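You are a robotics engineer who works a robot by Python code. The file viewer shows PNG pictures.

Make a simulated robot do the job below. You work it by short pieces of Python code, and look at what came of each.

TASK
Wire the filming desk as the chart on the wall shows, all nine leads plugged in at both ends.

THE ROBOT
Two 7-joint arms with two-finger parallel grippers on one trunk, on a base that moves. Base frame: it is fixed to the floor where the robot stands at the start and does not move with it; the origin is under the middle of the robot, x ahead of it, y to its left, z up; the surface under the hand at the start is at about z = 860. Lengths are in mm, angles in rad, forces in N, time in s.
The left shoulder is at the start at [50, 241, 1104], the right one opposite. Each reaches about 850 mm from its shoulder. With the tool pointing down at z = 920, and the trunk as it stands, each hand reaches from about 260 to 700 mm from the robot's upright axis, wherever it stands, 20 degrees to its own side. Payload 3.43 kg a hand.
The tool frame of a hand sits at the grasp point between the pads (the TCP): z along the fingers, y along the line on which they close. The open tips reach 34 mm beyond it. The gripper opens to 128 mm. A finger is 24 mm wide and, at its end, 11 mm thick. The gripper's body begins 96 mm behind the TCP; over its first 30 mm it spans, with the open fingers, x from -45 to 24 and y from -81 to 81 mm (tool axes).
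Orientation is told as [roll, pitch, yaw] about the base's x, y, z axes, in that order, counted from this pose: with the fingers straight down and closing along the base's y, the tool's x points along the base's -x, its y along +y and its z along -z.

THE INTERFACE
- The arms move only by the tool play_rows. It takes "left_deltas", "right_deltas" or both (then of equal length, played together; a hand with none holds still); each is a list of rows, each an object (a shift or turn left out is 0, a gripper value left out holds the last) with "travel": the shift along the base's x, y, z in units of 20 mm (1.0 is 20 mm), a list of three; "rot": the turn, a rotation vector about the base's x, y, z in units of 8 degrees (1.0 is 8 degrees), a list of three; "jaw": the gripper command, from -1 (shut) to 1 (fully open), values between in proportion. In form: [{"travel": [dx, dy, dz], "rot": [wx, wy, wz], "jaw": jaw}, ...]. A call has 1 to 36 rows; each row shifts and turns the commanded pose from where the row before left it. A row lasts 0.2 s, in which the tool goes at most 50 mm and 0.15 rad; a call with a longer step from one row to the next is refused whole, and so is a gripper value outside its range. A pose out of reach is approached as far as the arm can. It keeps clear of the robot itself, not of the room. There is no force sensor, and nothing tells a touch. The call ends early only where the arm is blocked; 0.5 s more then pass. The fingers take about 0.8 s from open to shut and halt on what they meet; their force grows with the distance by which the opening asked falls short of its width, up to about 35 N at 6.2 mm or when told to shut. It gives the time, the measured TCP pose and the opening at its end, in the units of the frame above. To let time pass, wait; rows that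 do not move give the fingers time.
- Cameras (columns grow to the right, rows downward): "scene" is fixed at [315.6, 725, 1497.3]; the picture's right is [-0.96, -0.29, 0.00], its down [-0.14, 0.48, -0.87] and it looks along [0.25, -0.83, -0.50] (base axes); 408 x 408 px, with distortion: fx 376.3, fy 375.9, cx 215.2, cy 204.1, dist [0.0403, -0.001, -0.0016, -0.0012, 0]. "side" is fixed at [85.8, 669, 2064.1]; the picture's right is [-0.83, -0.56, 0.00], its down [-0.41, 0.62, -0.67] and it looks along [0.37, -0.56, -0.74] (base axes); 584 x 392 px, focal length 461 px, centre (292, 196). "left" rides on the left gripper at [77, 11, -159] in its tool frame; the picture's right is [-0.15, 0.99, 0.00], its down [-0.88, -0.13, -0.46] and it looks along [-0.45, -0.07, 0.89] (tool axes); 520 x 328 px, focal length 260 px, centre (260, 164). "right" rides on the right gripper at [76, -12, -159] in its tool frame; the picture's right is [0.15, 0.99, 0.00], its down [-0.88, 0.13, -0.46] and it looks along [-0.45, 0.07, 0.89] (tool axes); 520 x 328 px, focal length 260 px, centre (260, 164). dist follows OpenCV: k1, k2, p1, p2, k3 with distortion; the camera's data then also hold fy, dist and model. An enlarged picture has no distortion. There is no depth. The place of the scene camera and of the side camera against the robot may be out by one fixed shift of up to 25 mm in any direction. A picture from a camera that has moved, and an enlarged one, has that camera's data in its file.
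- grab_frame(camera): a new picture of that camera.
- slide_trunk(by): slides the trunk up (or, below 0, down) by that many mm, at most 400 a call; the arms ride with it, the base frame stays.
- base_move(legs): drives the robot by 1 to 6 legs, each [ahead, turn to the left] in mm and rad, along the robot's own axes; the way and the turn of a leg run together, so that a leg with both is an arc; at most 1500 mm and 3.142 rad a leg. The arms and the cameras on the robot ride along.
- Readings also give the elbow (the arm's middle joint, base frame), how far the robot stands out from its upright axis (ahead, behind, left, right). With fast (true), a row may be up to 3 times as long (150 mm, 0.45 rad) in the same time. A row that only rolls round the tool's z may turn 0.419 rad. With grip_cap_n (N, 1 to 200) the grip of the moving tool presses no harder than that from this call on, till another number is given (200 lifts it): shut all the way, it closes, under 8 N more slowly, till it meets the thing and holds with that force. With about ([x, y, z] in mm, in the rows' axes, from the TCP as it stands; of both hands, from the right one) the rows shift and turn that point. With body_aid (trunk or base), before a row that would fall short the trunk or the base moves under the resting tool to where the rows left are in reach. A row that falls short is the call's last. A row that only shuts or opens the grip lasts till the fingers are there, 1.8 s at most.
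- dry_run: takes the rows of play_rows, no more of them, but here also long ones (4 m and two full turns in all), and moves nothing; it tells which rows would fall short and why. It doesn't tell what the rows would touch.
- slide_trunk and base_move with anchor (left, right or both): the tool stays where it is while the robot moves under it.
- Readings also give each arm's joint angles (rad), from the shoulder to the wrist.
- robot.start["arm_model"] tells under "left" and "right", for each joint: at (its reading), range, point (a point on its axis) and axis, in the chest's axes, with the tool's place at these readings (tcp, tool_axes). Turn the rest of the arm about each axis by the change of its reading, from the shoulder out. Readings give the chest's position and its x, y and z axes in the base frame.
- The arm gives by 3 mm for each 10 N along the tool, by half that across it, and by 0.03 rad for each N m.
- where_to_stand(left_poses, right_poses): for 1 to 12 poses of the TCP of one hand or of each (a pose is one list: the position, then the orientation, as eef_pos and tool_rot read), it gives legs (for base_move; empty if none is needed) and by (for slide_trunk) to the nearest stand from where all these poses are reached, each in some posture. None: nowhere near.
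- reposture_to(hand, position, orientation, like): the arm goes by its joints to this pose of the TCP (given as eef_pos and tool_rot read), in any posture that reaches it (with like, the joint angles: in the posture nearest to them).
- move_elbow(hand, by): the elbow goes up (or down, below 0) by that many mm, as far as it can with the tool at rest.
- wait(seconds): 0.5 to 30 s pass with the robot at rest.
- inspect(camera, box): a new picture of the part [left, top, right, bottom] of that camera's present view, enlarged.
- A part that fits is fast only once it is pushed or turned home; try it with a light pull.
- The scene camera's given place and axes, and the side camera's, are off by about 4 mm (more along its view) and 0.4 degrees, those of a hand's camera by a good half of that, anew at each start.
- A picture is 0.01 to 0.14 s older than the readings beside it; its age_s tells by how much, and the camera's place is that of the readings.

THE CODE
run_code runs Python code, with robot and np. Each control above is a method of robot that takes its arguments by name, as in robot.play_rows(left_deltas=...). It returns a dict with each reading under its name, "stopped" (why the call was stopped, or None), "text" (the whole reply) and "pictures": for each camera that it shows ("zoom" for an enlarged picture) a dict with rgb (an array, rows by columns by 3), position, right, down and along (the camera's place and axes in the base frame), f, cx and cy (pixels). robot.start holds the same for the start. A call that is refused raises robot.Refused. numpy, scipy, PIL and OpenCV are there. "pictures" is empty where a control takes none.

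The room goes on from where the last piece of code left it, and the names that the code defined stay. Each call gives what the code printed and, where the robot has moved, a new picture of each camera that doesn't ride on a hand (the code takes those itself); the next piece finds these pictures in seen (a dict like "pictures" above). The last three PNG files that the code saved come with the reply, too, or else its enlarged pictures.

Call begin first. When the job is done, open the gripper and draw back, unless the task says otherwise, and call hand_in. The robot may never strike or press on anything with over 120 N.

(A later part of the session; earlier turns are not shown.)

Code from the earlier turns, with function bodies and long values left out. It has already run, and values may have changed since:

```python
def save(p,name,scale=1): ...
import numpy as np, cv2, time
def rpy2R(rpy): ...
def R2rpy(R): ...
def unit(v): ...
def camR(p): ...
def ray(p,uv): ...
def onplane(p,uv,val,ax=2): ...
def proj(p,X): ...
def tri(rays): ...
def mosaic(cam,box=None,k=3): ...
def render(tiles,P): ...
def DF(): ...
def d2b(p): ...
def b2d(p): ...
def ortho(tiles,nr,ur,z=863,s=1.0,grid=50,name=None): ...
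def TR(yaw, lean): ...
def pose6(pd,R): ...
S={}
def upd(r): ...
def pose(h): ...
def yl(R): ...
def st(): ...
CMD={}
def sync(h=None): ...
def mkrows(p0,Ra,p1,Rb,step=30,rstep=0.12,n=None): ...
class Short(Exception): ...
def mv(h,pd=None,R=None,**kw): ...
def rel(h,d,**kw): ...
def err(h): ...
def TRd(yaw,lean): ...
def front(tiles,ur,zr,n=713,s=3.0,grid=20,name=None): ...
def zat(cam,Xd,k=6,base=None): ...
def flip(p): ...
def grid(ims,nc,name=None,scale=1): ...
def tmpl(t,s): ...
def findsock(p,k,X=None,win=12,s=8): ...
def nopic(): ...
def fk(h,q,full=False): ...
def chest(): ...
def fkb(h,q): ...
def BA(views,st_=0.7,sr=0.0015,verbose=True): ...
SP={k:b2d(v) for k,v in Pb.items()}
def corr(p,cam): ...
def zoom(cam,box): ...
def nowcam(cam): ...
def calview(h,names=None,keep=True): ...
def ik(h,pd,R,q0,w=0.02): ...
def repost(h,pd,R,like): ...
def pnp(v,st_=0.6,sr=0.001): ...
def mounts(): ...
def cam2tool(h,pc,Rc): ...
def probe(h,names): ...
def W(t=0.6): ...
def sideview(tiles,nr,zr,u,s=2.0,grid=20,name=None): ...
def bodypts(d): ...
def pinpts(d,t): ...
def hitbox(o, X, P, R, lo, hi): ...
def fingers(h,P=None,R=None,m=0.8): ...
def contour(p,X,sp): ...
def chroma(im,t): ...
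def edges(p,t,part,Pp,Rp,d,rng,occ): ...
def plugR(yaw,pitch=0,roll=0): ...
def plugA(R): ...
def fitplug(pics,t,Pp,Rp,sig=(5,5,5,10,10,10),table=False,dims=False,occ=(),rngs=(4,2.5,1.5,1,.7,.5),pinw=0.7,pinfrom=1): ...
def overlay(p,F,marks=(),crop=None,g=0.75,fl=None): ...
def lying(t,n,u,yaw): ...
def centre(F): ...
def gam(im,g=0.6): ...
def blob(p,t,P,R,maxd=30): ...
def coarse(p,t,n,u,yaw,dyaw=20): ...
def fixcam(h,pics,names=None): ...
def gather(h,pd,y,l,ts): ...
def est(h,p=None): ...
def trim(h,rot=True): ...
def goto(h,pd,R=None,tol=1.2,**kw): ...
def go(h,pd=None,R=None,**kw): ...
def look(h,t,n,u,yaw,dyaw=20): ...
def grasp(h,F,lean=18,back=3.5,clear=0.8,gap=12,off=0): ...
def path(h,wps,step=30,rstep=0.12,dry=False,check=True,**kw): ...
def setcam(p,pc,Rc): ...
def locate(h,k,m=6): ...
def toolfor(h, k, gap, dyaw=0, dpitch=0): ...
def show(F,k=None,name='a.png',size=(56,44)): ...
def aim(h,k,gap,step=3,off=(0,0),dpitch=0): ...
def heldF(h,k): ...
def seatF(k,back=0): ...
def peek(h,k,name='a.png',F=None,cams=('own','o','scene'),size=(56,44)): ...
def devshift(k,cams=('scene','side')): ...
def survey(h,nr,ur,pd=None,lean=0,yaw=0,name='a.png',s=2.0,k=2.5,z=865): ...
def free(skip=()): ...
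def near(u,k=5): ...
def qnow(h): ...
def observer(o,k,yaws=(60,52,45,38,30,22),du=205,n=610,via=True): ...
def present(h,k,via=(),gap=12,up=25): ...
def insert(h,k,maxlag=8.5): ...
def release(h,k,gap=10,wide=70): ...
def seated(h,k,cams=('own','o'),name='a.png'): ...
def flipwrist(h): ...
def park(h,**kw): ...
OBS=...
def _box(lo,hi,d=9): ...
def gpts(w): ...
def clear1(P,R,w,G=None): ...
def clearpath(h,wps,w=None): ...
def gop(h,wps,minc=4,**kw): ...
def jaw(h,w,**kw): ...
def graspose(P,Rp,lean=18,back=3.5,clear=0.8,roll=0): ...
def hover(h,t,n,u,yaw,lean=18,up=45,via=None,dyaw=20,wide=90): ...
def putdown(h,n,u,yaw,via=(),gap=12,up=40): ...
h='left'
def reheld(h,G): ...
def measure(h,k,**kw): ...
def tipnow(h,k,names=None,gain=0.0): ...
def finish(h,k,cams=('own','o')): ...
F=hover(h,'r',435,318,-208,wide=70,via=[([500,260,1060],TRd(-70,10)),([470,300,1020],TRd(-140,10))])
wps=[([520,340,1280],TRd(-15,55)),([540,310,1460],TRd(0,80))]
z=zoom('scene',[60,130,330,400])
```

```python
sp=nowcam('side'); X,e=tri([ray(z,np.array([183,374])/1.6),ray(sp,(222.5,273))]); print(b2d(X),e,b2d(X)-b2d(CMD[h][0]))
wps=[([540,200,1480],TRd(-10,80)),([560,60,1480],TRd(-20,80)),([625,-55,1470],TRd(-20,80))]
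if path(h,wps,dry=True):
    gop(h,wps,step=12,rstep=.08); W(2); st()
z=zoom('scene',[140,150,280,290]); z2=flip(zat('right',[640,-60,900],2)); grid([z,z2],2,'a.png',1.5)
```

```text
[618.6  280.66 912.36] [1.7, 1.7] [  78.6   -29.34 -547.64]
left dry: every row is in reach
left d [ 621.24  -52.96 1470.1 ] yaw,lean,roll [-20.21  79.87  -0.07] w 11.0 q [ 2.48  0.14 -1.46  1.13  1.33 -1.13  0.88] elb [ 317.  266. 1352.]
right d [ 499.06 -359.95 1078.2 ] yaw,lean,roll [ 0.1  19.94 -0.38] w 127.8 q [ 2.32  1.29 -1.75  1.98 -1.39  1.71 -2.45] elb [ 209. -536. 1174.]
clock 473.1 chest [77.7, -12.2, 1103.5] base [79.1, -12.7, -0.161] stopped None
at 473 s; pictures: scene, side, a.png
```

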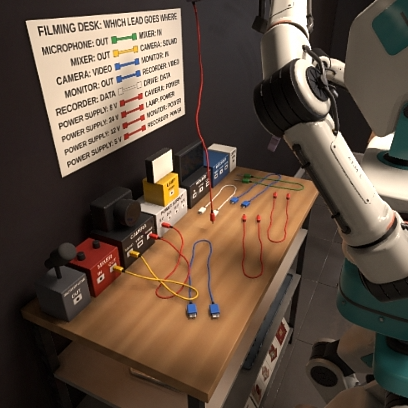

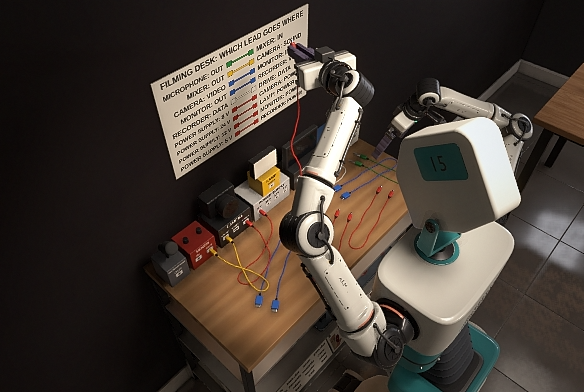

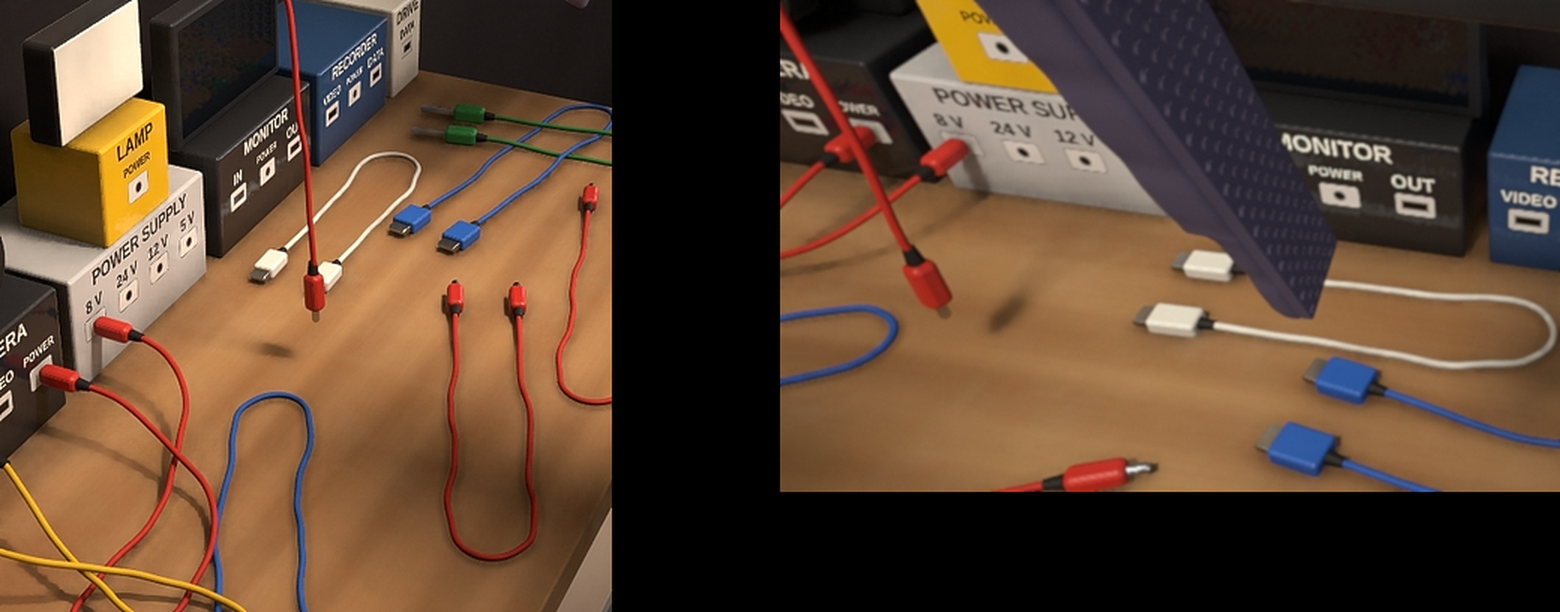

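```python
lib25=r'''
def findhang(t,guess,cams,k=(6,2.5),maxd=70):
    rays=[]
    for c,kk in zip(cams,k):
        z=zat(c,guess,kk); b=blob(z,t,d2b(guess),np.zeros((3,3)),maxd)
        if b is not None: rays.append(ray(z,b[1]))
    if len(rays)<2: return None
    X,e=tri(rays); return b2d(X),e
'''
exec(lib25)
X,e=tri([ray(z,np.array([315,292])/1.5),ray(z2,(520-(927-780)/1.5,328-283/1.5))]); g=b2d(X); print(g,e)
for i in range(5):
    W(2.3 if i else 5); print(findhang('r',g,('scene','right'),k=(4,2.5)),S['clock'])
nopic()
```

```text
Traceback (most recent call last):
  File "code51", line 12, in <module>
    X,e=tri([ray(z,np.array([315,292])/1.5),ray(z2,(520-(927-780)/1.5,328-283/1.5))]); g=b2d(X); print(g,e)
                                            ~~~^^^^^^^^^^^^^^^^^^^^^^^^^^^^^^^^^^^^
IndexError: only integers, slices (`:`), ellipsis (`...`), numpy.newaxis (`None`) and integer or boolean arrays are valid indices
at 473 s; pictures: none, as the robot has not moved
```

```python
g=np.array([595,-45,905.])
for i in range(5):
    W(2.3 if i else 5); print(findhang('r',g,('scene','right'),k=(5,2.5),maxd=45),S['clock'])
nopic()
```

```text
None 480.6
None 482.9
None 485.3
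None 487.6
None 490.0
at 490 s; pictures: scene, side, n.png
```

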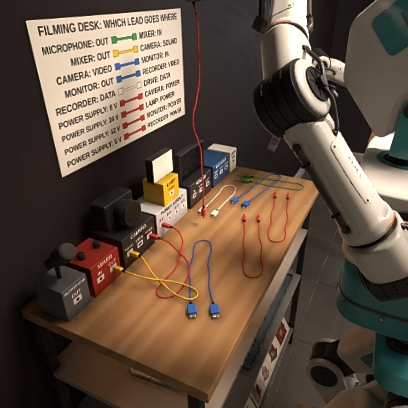

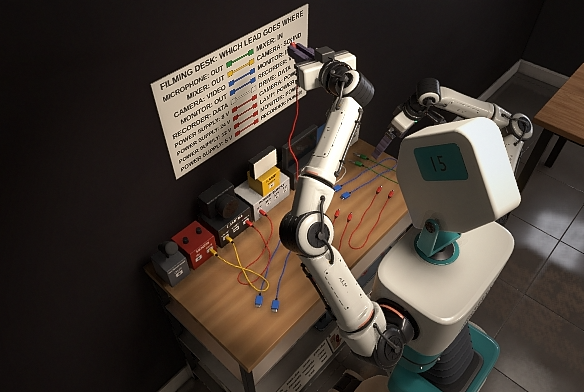

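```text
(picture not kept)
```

```python
g=np.array([650,-65,920.])
for i in range(4):
    W(0.5); print(findhang('r',g,('scene','right'),k=(5,2.5),maxd=45),S['clock'])
grid([zat('scene',g,4),flip(zat('right',g,2.5))],2,'a.png')
```

```text
(array([629.86, -60.07, 912.05]), [0.43, 0.43]) 493.0
(array([629.87, -60.16, 911.94]), [0.38, 0.38]) 493.6
(array([629.87, -60.16, 911.96]), [0.38, 0.38]) 494.3
(array([629.88, -60.17, 911.93]), [0.38, 0.38]) 494.9
at 495 s; pictures: scene, side, a.png
```

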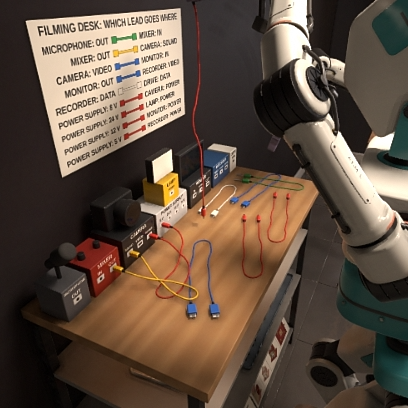

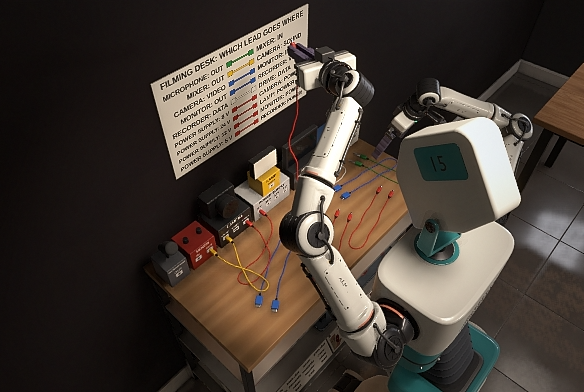

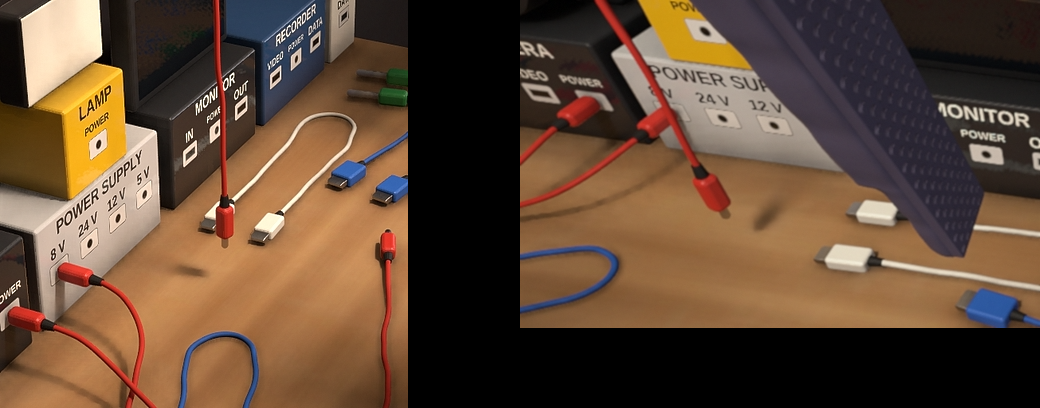

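```python
k='v24'
wps=[([625,-57,1444],None),([590,-57,1410],TRd(-20,75)),([560,-40,1330],TRd(-15,65)),([560,-10,1200],TRd(-10,45)),([580,0,1060],TRd(0,28))]
if path(h,wps,dry=True):
    gop(h,wps[:1],step=5); gop(h,wps[1:],step=10,rstep=.05); W(); 
z=zoom('side',[230,160,400,330]); save(z,'b.png',1.3)
present(h,k)
observer('right',k,yaws=(45,38,30))
F=measure(h,k); show(F,k)
```

```text
left dry: every row is in reach
observer [ 563.4  -181.12  950.71] 45 [ 1.89  1.2  -1.84  2.15 -1.6   0.81 -2.93]
tip-sock [-12.68  -0.61   0.36] ang [0.29 0.25 0.26] shift in hand [ 0.17  0.   -0.47] [-0.02 -0.16  0.28] [(4, np.float64(0.4)), (5, np.float64(0.1))] [(13, 0.07), (17, 0.16), (0, None), (7, 0.14), (0, None), (13, 0.1)]
at 516 s; pictures: scene, side, b.png, a.png
```

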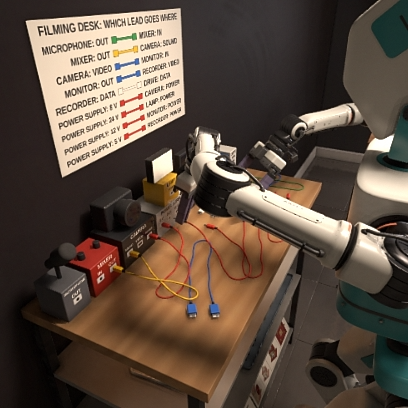

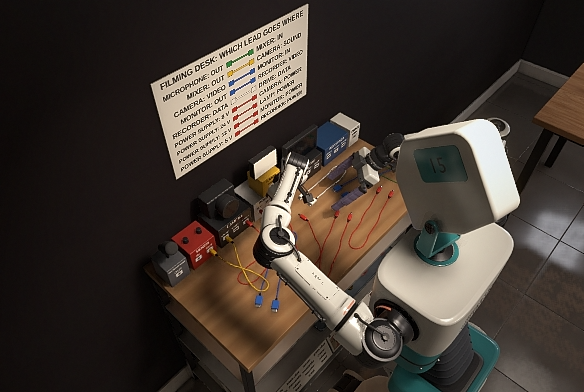

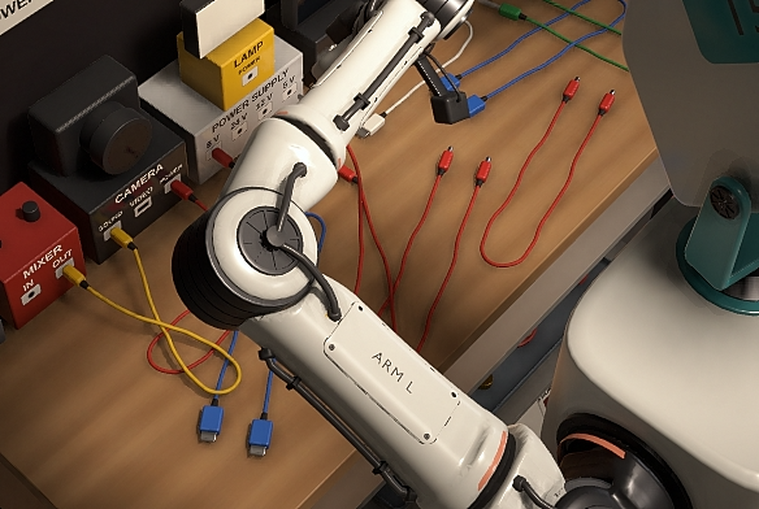

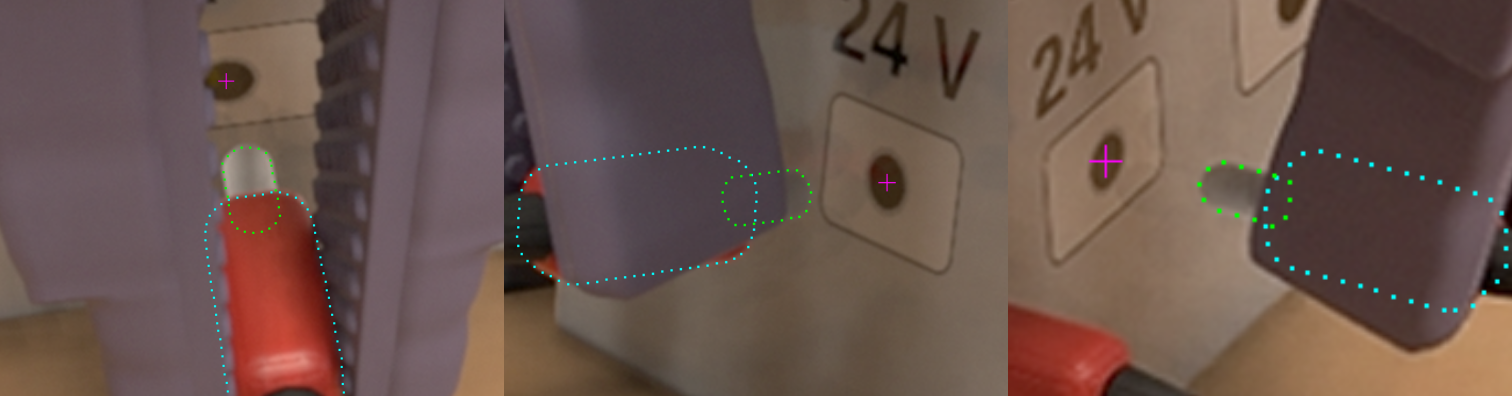

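```python
if finish(h,k):
    rays=[]
    def lampray(c):
        pc,Rc,ob,mm=locate(c,'lamp',8); z=setcam(zat(c,SP['lamp'],4),pc,Rc); sc,Y,uv,im=findsock(z,'lamp'); print(c,ob,round(sc,2),Y)
        if sc>.9: rays.append(ray(z,uv))
    lampray('right'); go('right',[570,-170,1000],TRd(35,42)); W(); lampray('right'); park('right')
    jaw(h,128); go(h,[620,-25,1020],TRd(0,35)); W(); lampray(h); go(h,[600,90,1010],TRd(-40,42)); W(); lampray(h)
    X,e=tri(rays); print(b2d(X),e); SP['lamp']=b2d(X); LAMPOK=True
    go(h,[540,20,1080],TRd(0,10))
    im=survey('left',(370,730),(-260,200),pd=[500,-20,1100],lean=5,s=2.3,name='b.png')
```

```text
(-6.9 -0.3 -0.0|0.3|4) (-5.0 0.5 1.0|-0.7|4) (-1.0 -0.3 -0.3|0.6|4) (1.2 -0.1 -0.0|-0.3|4) (2.2 -0.0 -0.0|-1.3|4) (3.3 0.0 -0.1|-2.1|4) (4.4 -0.0 -0.1|-3.8|4) (8.1 -0.1 -0.1|-3.1|4) (9.4 -0.1 -0.1|-3.9|4) (9.4 -0.0 -0.2|-5.7|4) (9.4 -0.1 -0.1|1.5|4) (9.4 0.0 -0.1|-0.5|4) home 9.41 of 9.35 holds
v24 seat [-0.1  -0.23  0.14] [ 0.53 -0.57  1.36] [(65, 0.06), (61, 0.11)]
right ['v12', 'v5', 'camvid', 'monout'] 0.91 [722.   -17.33 972.12]
right ['v12', 'v5', 'monin', 'camvid', 'monpow', 'monout', 'recvid'] 0.92 [722.   -18.58 970.9 ]
left ['v12', 'v5', 'monin', 'camvid', 'monpow', 'monout', 'recvid'] 0 [722.   -26.62 969.5 ]
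left ['v12', 'v5', 'monin', 'camvid', 'monpow'] 0.97 [722.   -34.65 969.84]
[713.6  -26.31 973.62] [0.12, 0.07, 0.06]
at 552 s; pictures: scene, side, a.png, b.png
```

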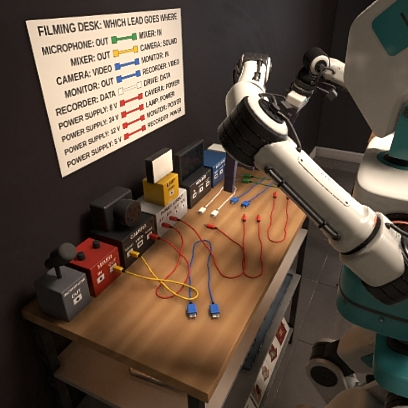

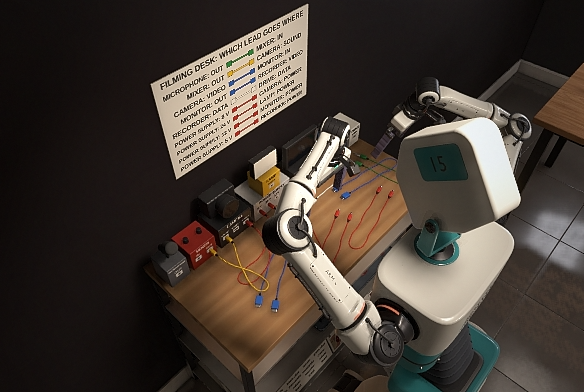

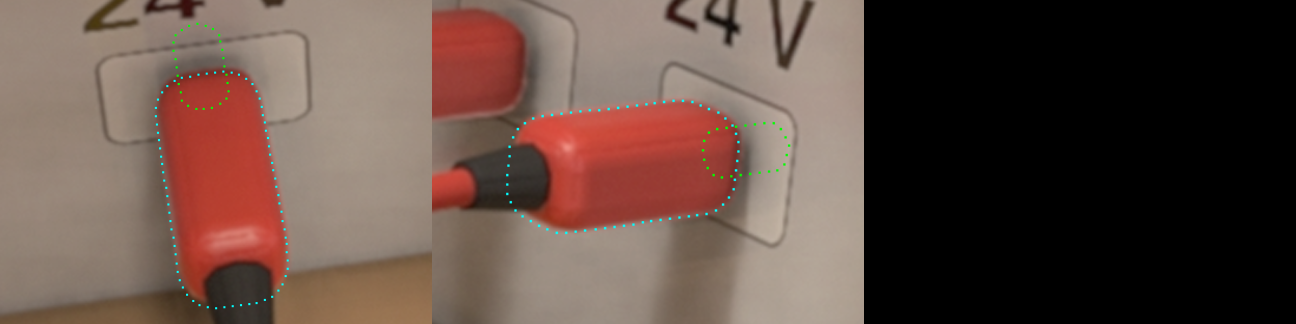

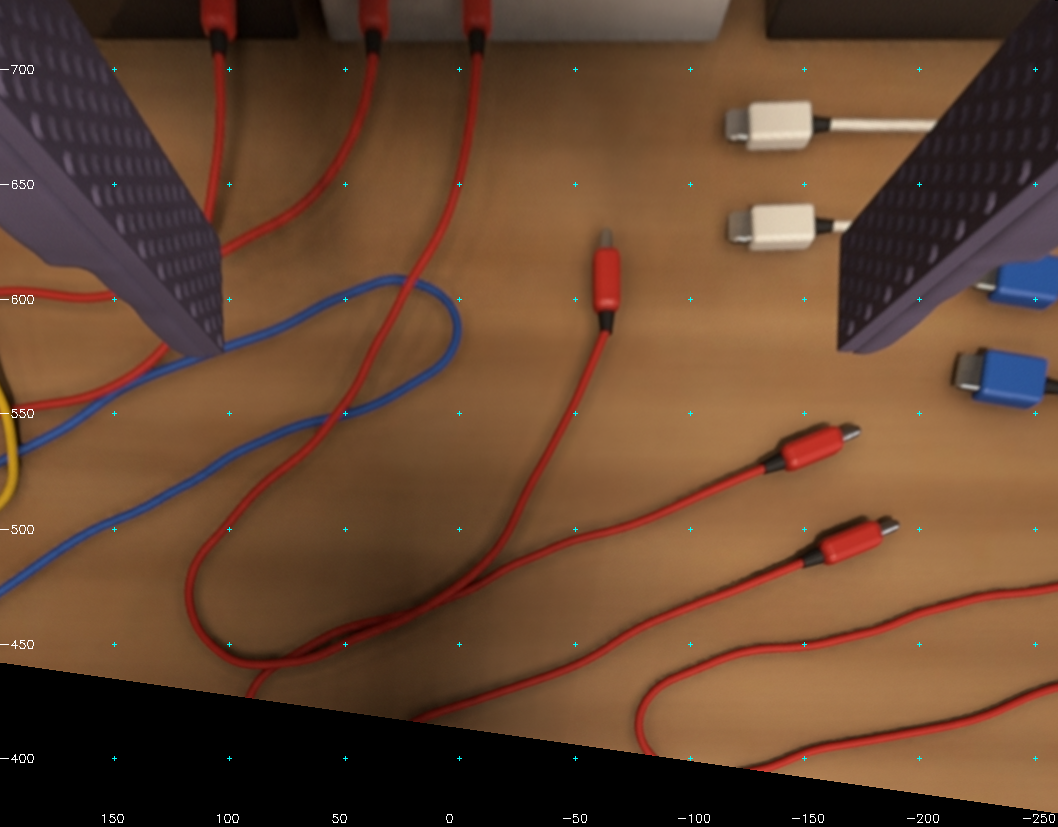

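```python
OBS['lampb']=(713.5,790,-65,14,945,1014); OBS['lampp']=(738,785,-70,19,1010,1082)
F=hover('left','r',608,-63,0,wide=70)
GA=grasp('left',F,gap=10); rel('left',[0,0,40],step=10)
gop('left',[([560,40,1000],TRd(-5,28)),([560,190,975],TRd(-15,40))],step=15); W()
h='right'
F=hover(h,'r',537,-153,-68,wide=70,via=[([520,-250,1020],TRd(-40,18))]); st()
grid([overlay(F['pic'],F,crop=(F['P'],(60,45))),zoom('scene',[150,170,290,310])],2,'a.png')
```

```text
clearance at the grasp (24.8, 'desk') (4.8, 'desk')
left dry: every row is in reach
plug r [607.03 -62.7  866.56] 0.1 iou 0.68 [(69, 0.09), (21, 0.16)]
down [-0.95  0.87  0.04]
width 10.9
in hand [-15.46  -0.9   37.68] [0.52 0.04 0.  ] [(13, 0.05), (17, 0.23)]
clearance at the grasp (24.8, 'desk') (4.8, 'desk')
right dry: every row is in reach
plug r [ 534.15 -149.21  866.59] -68.3 iou 0.73 [(68, 0.05), (21, 0.25)]
left d [556.14 190.56 973.3 ] yaw,lean,roll [-15.16  39.99   0.09] w 10.9 q [ 2.28  1.   -2.16  2.3   1.22 -0.98  1.16] elb [ 278.  489. 1211.]
right d [ 530.66 -141.42  943.1 ] yaw,lean,roll [-67.97  18.11   0.11] w 70.0 q [ 2.02  0.41 -1.92  1.77 -1.39  1.59 -0.68] elb [ 392. -346. 1226.]
clock 573.0 chest [78.3, -12.0, 1103.8] base [79.1, -12.7, -0.161] stopped None
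at 573 s; pictures: scene, side, a.png
```

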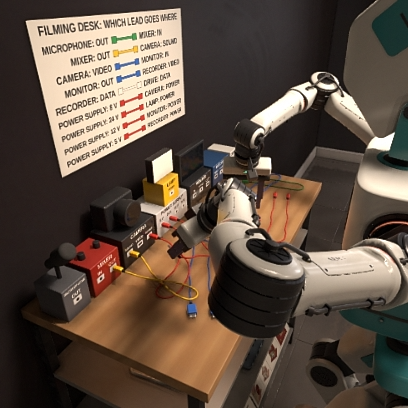

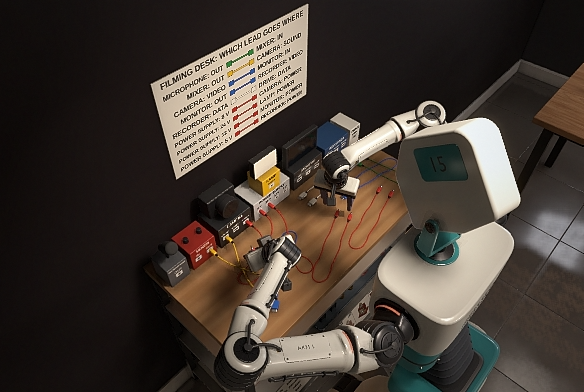

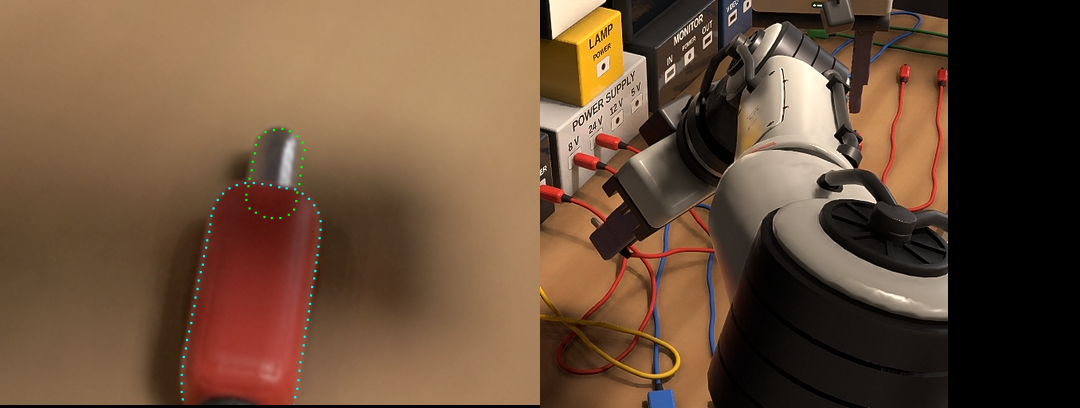

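```python
k='v12'
G=grasp(h,F,gap=10); rel(h,[0,0,35],step=10)
present(h,k,via=[([580,-90,960],TRd(-30,18))])
F=measure(h,k); show(F,k)
```

```text
down [ 0.32 -0.64  0.14]
width 10.6
in hand [-16.54   0.34  38.85] [-1.79 -0.03  0.  ] [(9, 0.06), (10, 0.15)]
tip-sock [-14.85  -0.22   1.38] ang [ 0.29 -0.16 -0.05] shift in hand [-2.17 -0.24  1.94] [-0.01  0.04  0.39] [(4, np.float64(0.5)), (5, np.float64(0.5))] [(10, 0.09), (10, 0.08), (0, None), (0, None), (0, None), (14, 0.15)]
at 586 s; pictures: scene, side, a.png
```

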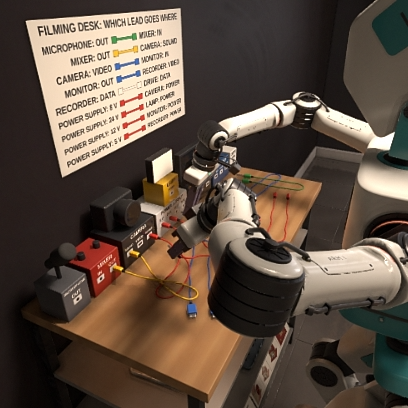

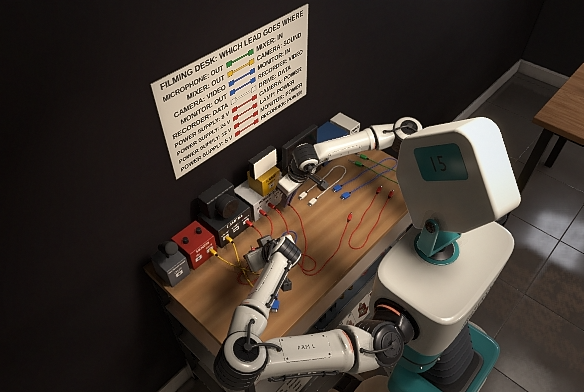

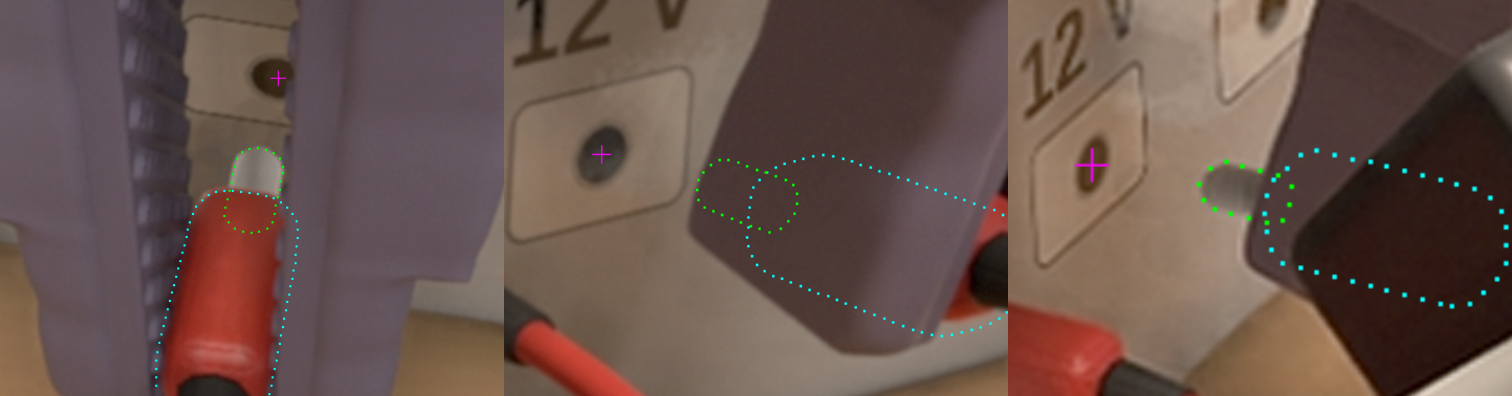

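```python
if finish(h,k,cams=('own','scene')):
    park('right')
    h='left';k='lamp'
    pd,R=toolfor(h,k,12); print(pd,clear1(d2b(pd+[22,0,0]),R,11))
    present(h,k,via=[([570,80,1030],TRd(-5,25))],up=15)
    observer('right',k,yaws=(45,38,30))
    F=measure(h,k); show(F,k,'b.png')
```

```text
(-6.4 0.1 -0.1|0.7|4) (-4.0 -1.0 0.2|0.3|4) (-2.3 0.2 0.0|-0.6|4) (0.7 -0.0 0.1|-0.9|4) (1.7 -0.1 0.1|-1.8|4) (2.7 -0.1 0.1|-2.6|4) (3.7 -0.1 0.1|-3.5|4) (5.2 -0.1 0.1|-4.9|4) (7.8 -0.0 -0.0|-4.3|4) (9.1 -0.0 -0.1|-5.0|4) (9.2 -0.0 -0.1|-6.9|4) (9.2 -0.0 0.0|1.2|4) (9.2 -0.0 -0.0|-0.6|4) home 9.17 of 9.35 holds
v12 seat [-0.15 -0.33  0.08] [ 1.24 -2.1  -5.62] [(65, 0.11), (60, 0.07)]
[ 665.94  -25.17 1004.69] (3.5, 'lampb')
observer [ 563.4  -201.16 1023.62] 45 [ 1.35  1.15 -0.98  2.08 -1.56  1.23 -3.  ]
tip-sock [-12.16   0.41   0.64] ang [ 0.62  0.63 -0.09] shift in hand [-0.48  0.13  0.71] [-0.01 -0.17  0.2 ] [(6, np.float64(0.8)), (7, np.float64(0.5))] [(13, 0.03), (17, 0.19), (0, None), (5, 0.13), (0, None), (11, 0.09)]
at 621 s; pictures: scene, side, a.png, b.png
```

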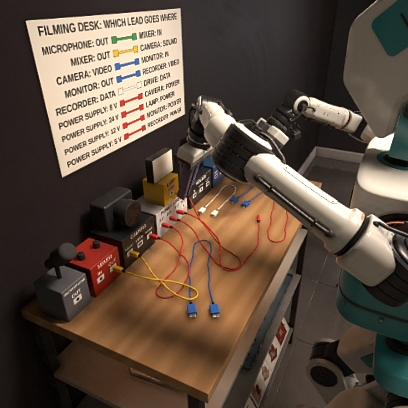

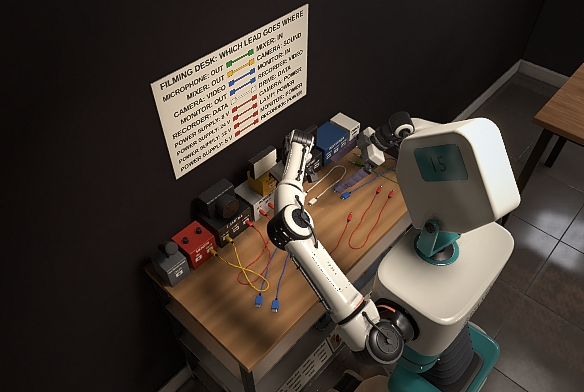

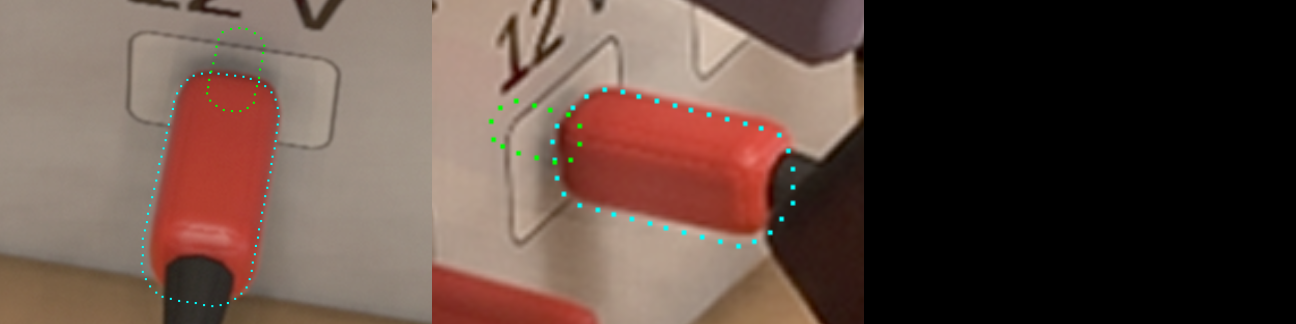

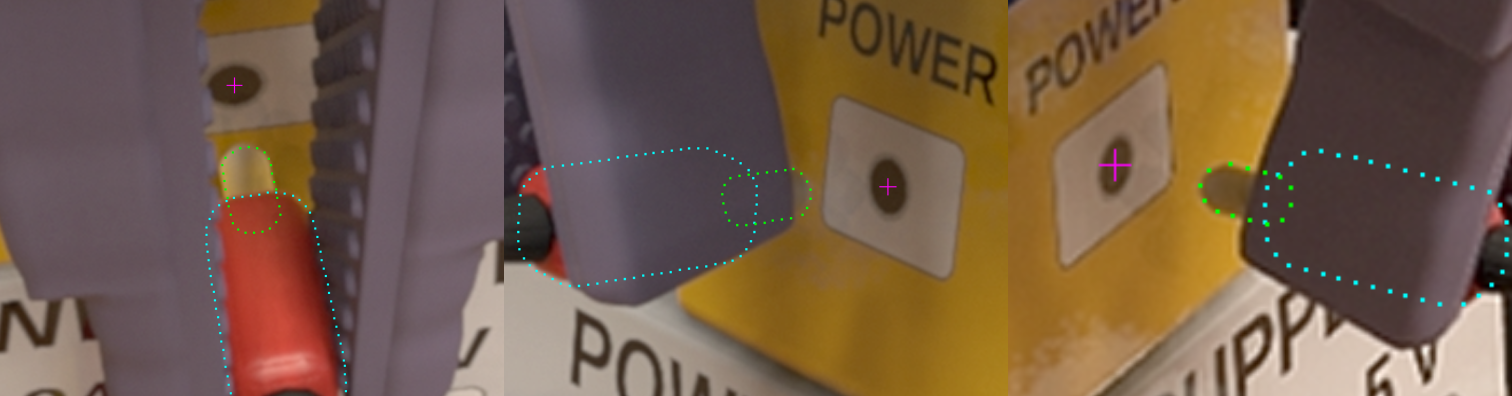

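```python
if finish(h,k):
    go(h,[590,20,1090],TRd(0,18)); park('left'); park('right')
    im=survey('right',(370,730),(-520,-50),pd=[500,-300,1120],lean=4,s=2.3,name='b.png')
```

```text
(-7.0 -1.3 0.5|0.1|5) (-4.8 -0.1 0.8|-0.6|5) (-0.3 0.0 -0.6|1.2|5) (0.9 -0.1 -0.0|-0.4|5) (2.6 -0.1 -0.1|-0.6|5) (3.0 -0.2 -0.1|-2.2|5) (4.8 -0.1 -0.2|-3.3|5) (5.5 -0.1 -0.1|-5.3|5) (9.5 -0.1 -0.2|-3.6|5) (9.5 -0.3 -0.2|-5.3|5) (9.5 -0.1 -0.1|1.5|5) (9.6 -0.2 -0.1|-0.4|5) home 9.52 of 9.35 holds
lamp seat [0.02 0.13 0.03] [ 0.41  0.02 -3.75] [(66, 0.13), (61, 0.04)]
at 653 s; pictures: scene, side, a.png, b.png
```

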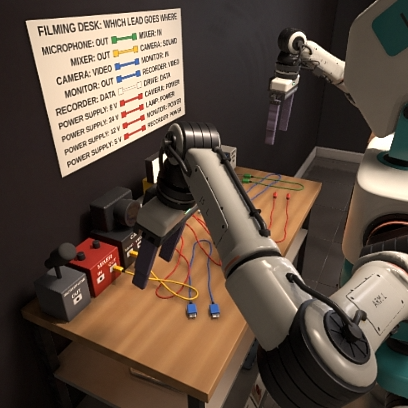

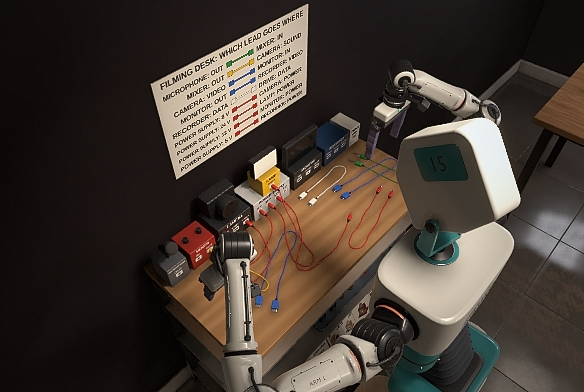

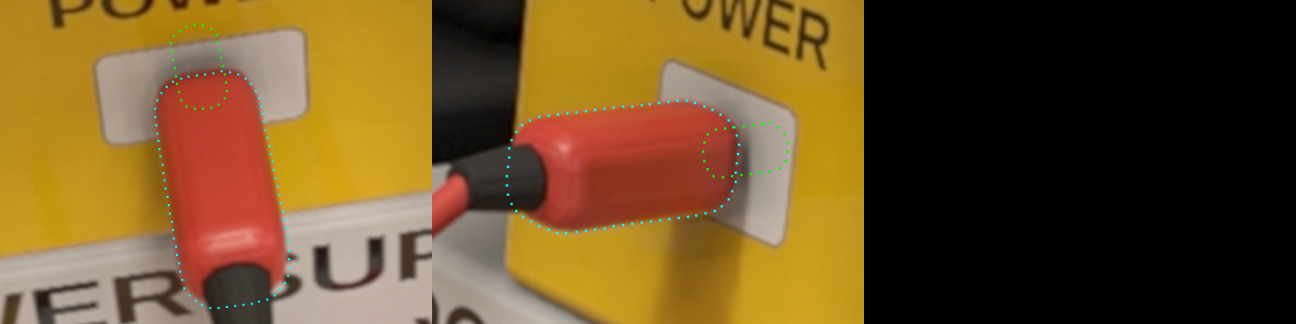

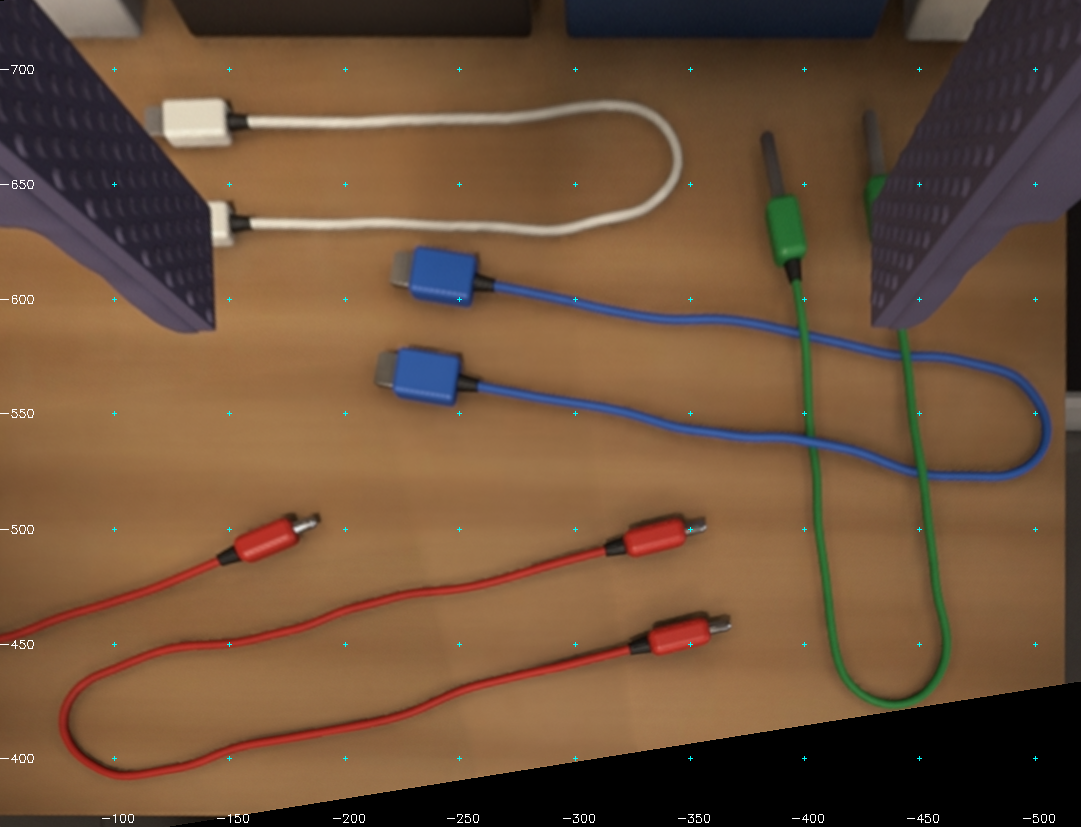

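```python
h='right'
F=hover(h,'g',634,-433,7,wide=70,via=[([560,-420,1030],TRd(0,18))])
G=grasp(h,F,gap=10); rel(h,[-5,0,35],step=10); st()
lift=[([540,-440,1020],TRd(0,25)),([480,-440,1150],TRd(0,45)),([470,-420,1280],TRd(0,65)),([480,-400,1420],TRd(0,82))]
carry=[([540,-200,1450],TRd(15,82)),([560,100,1450],TRd(45,82)),([570,320,1430],TRd(62,82))]
lay=[([570,320,1380],TRd(62,80)),([500,320,1250],TRd(65,62)),([470,310,1080],TRd(70,35)),([440,300,930],TRd(70,18))]
path(h,lift+carry+lay,dry=True)
save(overlay(G['pic'],G,crop=(G['P'],(70,60))),'a.png',.7)
```

```text
clearance at the grasp (24.8, 'desk') (4.8, 'desk')
right dry: every row is in reach
plug g [ 636.22 -433.86  867.64] 9.2 iou 0.87 [(75, 0.06), (70, 0.05)]
down [ 0.89 -0.86  0.02]
width 12.9
in hand [-14.08   0.35  35.41] [0.61 0.1  0.  ] [(14, 0.04), (43, 0.07)]
left d [ 501.72  358.31 1077.9 ] yaw,lean,roll [-0.28 19.82 -0.32] w 69.4 q [ 2.52  1.26 -1.97  1.95  1.81 -1.67  0.67] elb [ 202.  530. 1187.]
right d [ 620.19 -436.24  933.8 ] yaw,lean,roll [ 8.89 18.11 -0.33] w 12.9 q [ 1.89  1.18 -1.8   1.51 -1.51  1.33 -2.97] elb [ 256. -521. 1134.]
clock 665.4 chest [76.8, -12.2, 1098.3] base [79.1, -12.7, -0.161] stopped None
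right dry: right hand would fall short: row 10, 11, 12, 13, 14 (row 10: the arm would meet the robot's body; short by 50.0 mm and 0.07 rad; no clear posture reaches the last pose from here; it does with the tool turned by [0.489, 0.122, 0.122] rad about the base axes; with body_aid the robot looks for a place from which the rows are in reach)
at 665 s; pictures: scene, side, a.png
```

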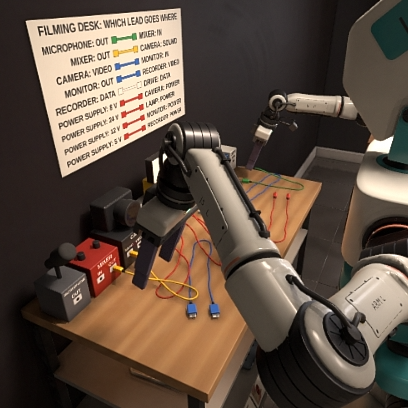

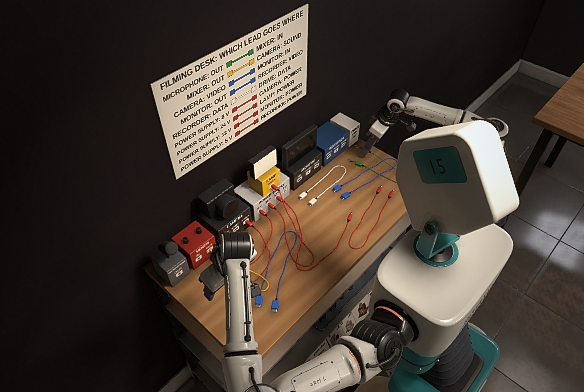

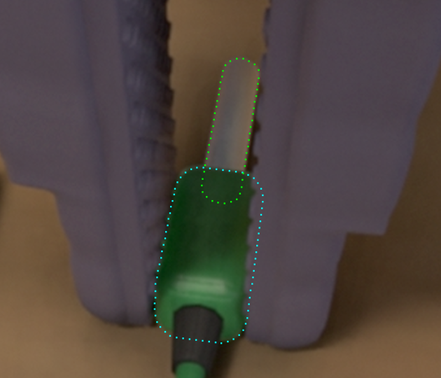

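```python
gop('left',[([470,480,1100],TRd(0,20))])
gop(h,lift[:3],step=14,rstep=.06); W(); a=zoom('scene',[215,140,315,240])
gop(h,lift[3:],step=8,rstep=.04); W(3); b=zoom('scene',[215,140,315,240]); st()
grid([a,b],2,'a.png',1.5)
for c in [[([620,290,1420],TRd(55,82))],[([600,290,1420],TRd(75,90))],[([640,290,1400],TRd(60,90))],[([560,240,1420],TRd(60,82))]]:
    print(c[0][0],end=' '); path(h,[([560,-200,1450],TRd(15,82)),([590,100,1450],TRd(45,82))]+c,dry=True)
for c in [([520,300,925],TRd(75,18)),([560,290,925],TRd(80,18)),([430,170,925],TRd(60,18)),([420,170,925],TRd(80,18))]:
    print(c[0],end=' '); path(h,[([560,-200,1400],TRd(15,82)),([590,100,1300],TRd(45,70)),([540,150,1050],TRd(60,30)),c],dry=True)
```

```text
left d [ 469.59  476.74 1100.  ] yaw,lean,roll [-0.28 19.82 -0.32] w 69.4 q [ 2.57  1.49 -1.89  1.79  1.7  -1.88  0.31] elb [ 161.  549. 1139.]
right d [ 480.79 -401.22 1419.5 ] yaw,lean,roll [-0.   81.76  0.12] w 12.9 q [ 2.41  1.29 -1.1   1.85 -1.75  1.52 -2.61] elb [ 193. -534. 1190.]
clock 680.9 chest [77.7, -12.3, 1105.0] base [79.1, -12.7, -0.161] stopped None
[620, 290, 1420] right dry: right hand would fall short: row 5 (row 5: the arm would meet the robot's body; short by 36.0 mm and 0.035 rad; the last pose is in reach with the trunk moved by 100.0 mm; with body_aid the robot looks for a place from which the rows are in reach)
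[600, 290, 1420] right dry: right hand would fall short: row 5 (row 5: joint 7 at its end (1 is at the shoulder); short by 64.0 mm and 0.192 rad; the last pose is in reach with the trunk moved by 100.0 mm; with body_aid the robot looks for a place from which the rows are in reach)
[640, 290, 1400] right dry: right hand would fall short: row 6 (row 6: joint 7 at its end (1 is at the shoulder); short by 11.0 mm and 0.017 rad; the last pose is in reach with the trunk moved by 100.0 mm; with body_aid the robot looks for a place from which the rows are in reach)
[560, 240, 1420] right dry: every row is in reach
[520, 300, 925] right dry: right hand would fall short: row 7 (row 7: the arm would meet the robot's body; short by 76.0 mm and 0.14 rad; no clear posture reaches the last pose from here; it does with the tool turned by [0.471, -0.209, 0.0] rad about the base axes; with body_aid the robot looks for a place from which the rows are in reach)
[560, 290, 925] right dry: right hand would fall short: row 7 (row 7: joint 7 at its end (1 is at the shoulder); short by 104.0 mm and 0.227 rad; no clear posture reaches the last pose from here; it does with the tool turned by [0.489, -0.175, 0.0] rad about the base axes; with body_aid the robot looks for a place from which the rows are in reach)
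[430, 170, 925] right dry: every row is in reach
[420, 170, 925] right dry: every row is in reach
at 681 s; pictures: scene, side, a.png
```

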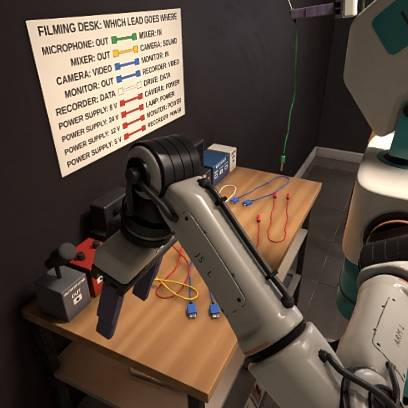

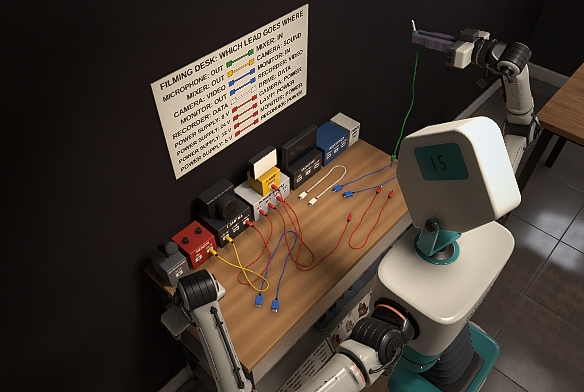

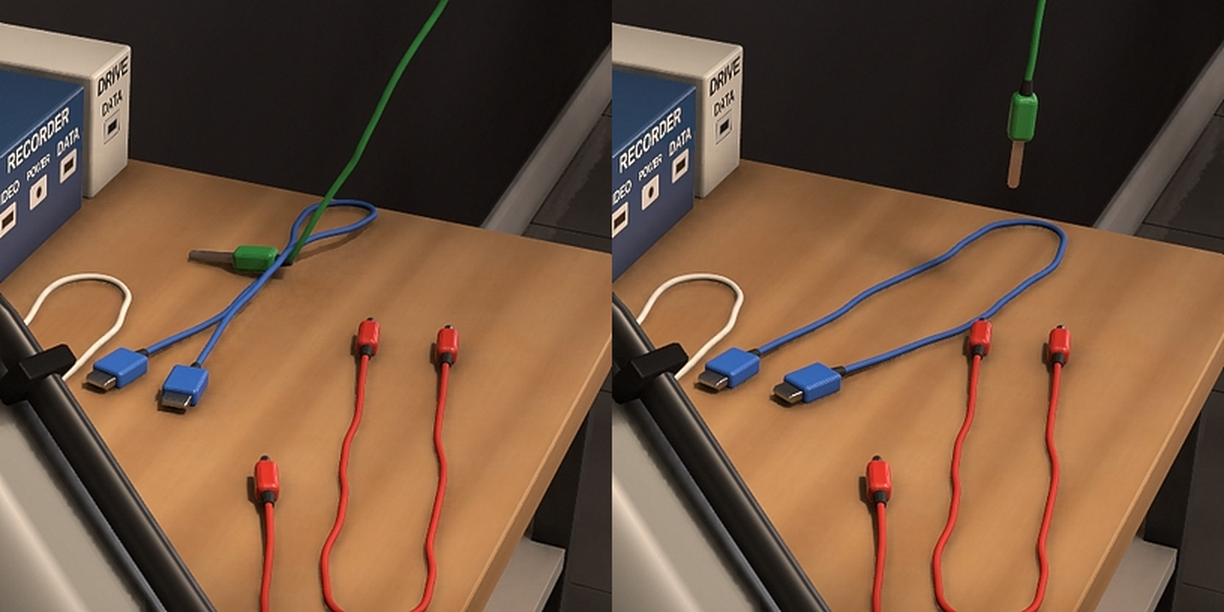

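```python
def trunk(by):
    upd(robot.slide_trunk(by=by)); W(.5); trim('left'); trim('right')
print(findhang('g',[490,-400,950],('scene','side'),k=(5,5)))
go(h,[520,-380,1400],TRd(0,82),step=10)
trunk(100); st()
go('left',[430,560,1150],TRd(0,25))
carry=[([570,-200,1450],TRd(15,82)),([590,100,1450],TRd(40,82)),([615,300,1420],TRd(52,82))]
if path(h,carry,dry=True):
    gop(h,carry,step=12,rstep=.05); W(12); st()
    print(findhang('g',[620,305,950],('left','side'),k=(2,5)))
nopic()
```

```text
(array([ 497.14, -394.85,  978.09]), [0.37, 0.37])
left d [ 467.92  477.08 1199.8 ] yaw,lean,roll [-0.28 19.82 -0.32] w 69.4 q [ 2.59  1.48 -1.91  1.78  1.71 -1.88  0.31] elb [ 158.  547. 1240.]
right d [ 521.33 -381.03 1498.6 ] yaw,lean,roll [-0.12 81.7   0.13] w 12.9 q [ 2.34  1.26 -1.16  1.88 -1.82  1.42 -2.54] elb [ 204. -532. 1287.]
clock 685.0 chest [78.0, -13.1, 1202.5] base [79.1, -12.7, -0.161] stopped None
right dry: every row is in reach
left d [ 430.99  561.95 1149.5 ] yaw,lean,roll [ 0.4  24.92  0.1 ] w 69.4 q [ 2.56  1.78 -1.83  1.79  1.52 -1.88  0.03] elb [ 110.  547. 1160.]
right d [ 614.43  300.63 1418.7 ] yaw,lean,roll [51.97 82.51  0.03] w 12.9 q [ 2.05 -0.23 -1.33  1.01 -2.01  0.64 -2.4 ] elb [ 391. -152. 1345.]
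clock 711.2 chest [78.0, -13.1, 1202.1] base [79.1, -12.7, -0.161] stopped None
(array([611.36, 308.45, 985.14]), [0.24, 0.24])
at 711 s; pictures: scene, side, n.png
```

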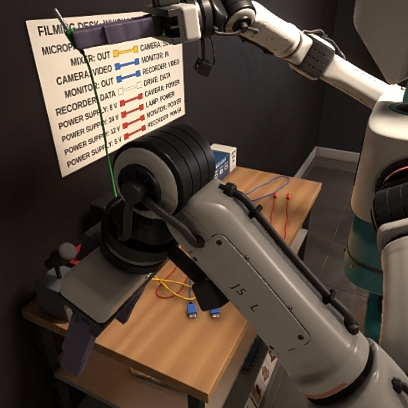

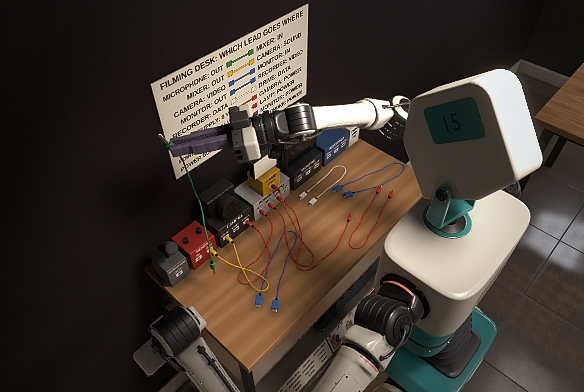

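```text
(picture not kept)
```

```python
lay=[([612,305,1340],TRd(52,82)),([570,295,1295],TRd(55,76)),([520,230,1170],TRd(60,52)),([450,170,1020],TRd(72,28)),([415,150,930],TRd(80,18))]
if path(h,lay,dry=True):
    gop(h,lay[:1],step=6); gop(h,lay[1:4],step=10,rstep=.05); W(); st()
save(zoom('side',[150,190,330,370]),'a.png',1.5)
```

```text
right dry: every row is in reach
left d [ 430.89  561.93 1149.5 ] yaw,lean,roll [ 0.4  24.92  0.1 ] w 69.4 q [ 2.56  1.78 -1.83  1.79  1.52 -1.88  0.03] elb [ 110.  547. 1160.]
right d [ 450.47  169.87 1020.8 ] yaw,lean,roll [72.17 28.25 -0.15] w 12.9 q [ 1.77  0.04 -1.67  1.76 -1.63  1.   -2.62] elb [ 432. -235. 1265.]
clock 724.0 chest [78.0, -13.1, 1202.1] base [79.1, -12.7, -0.161] stopped None
at 724 s; pictures: scene, side, a.png
```

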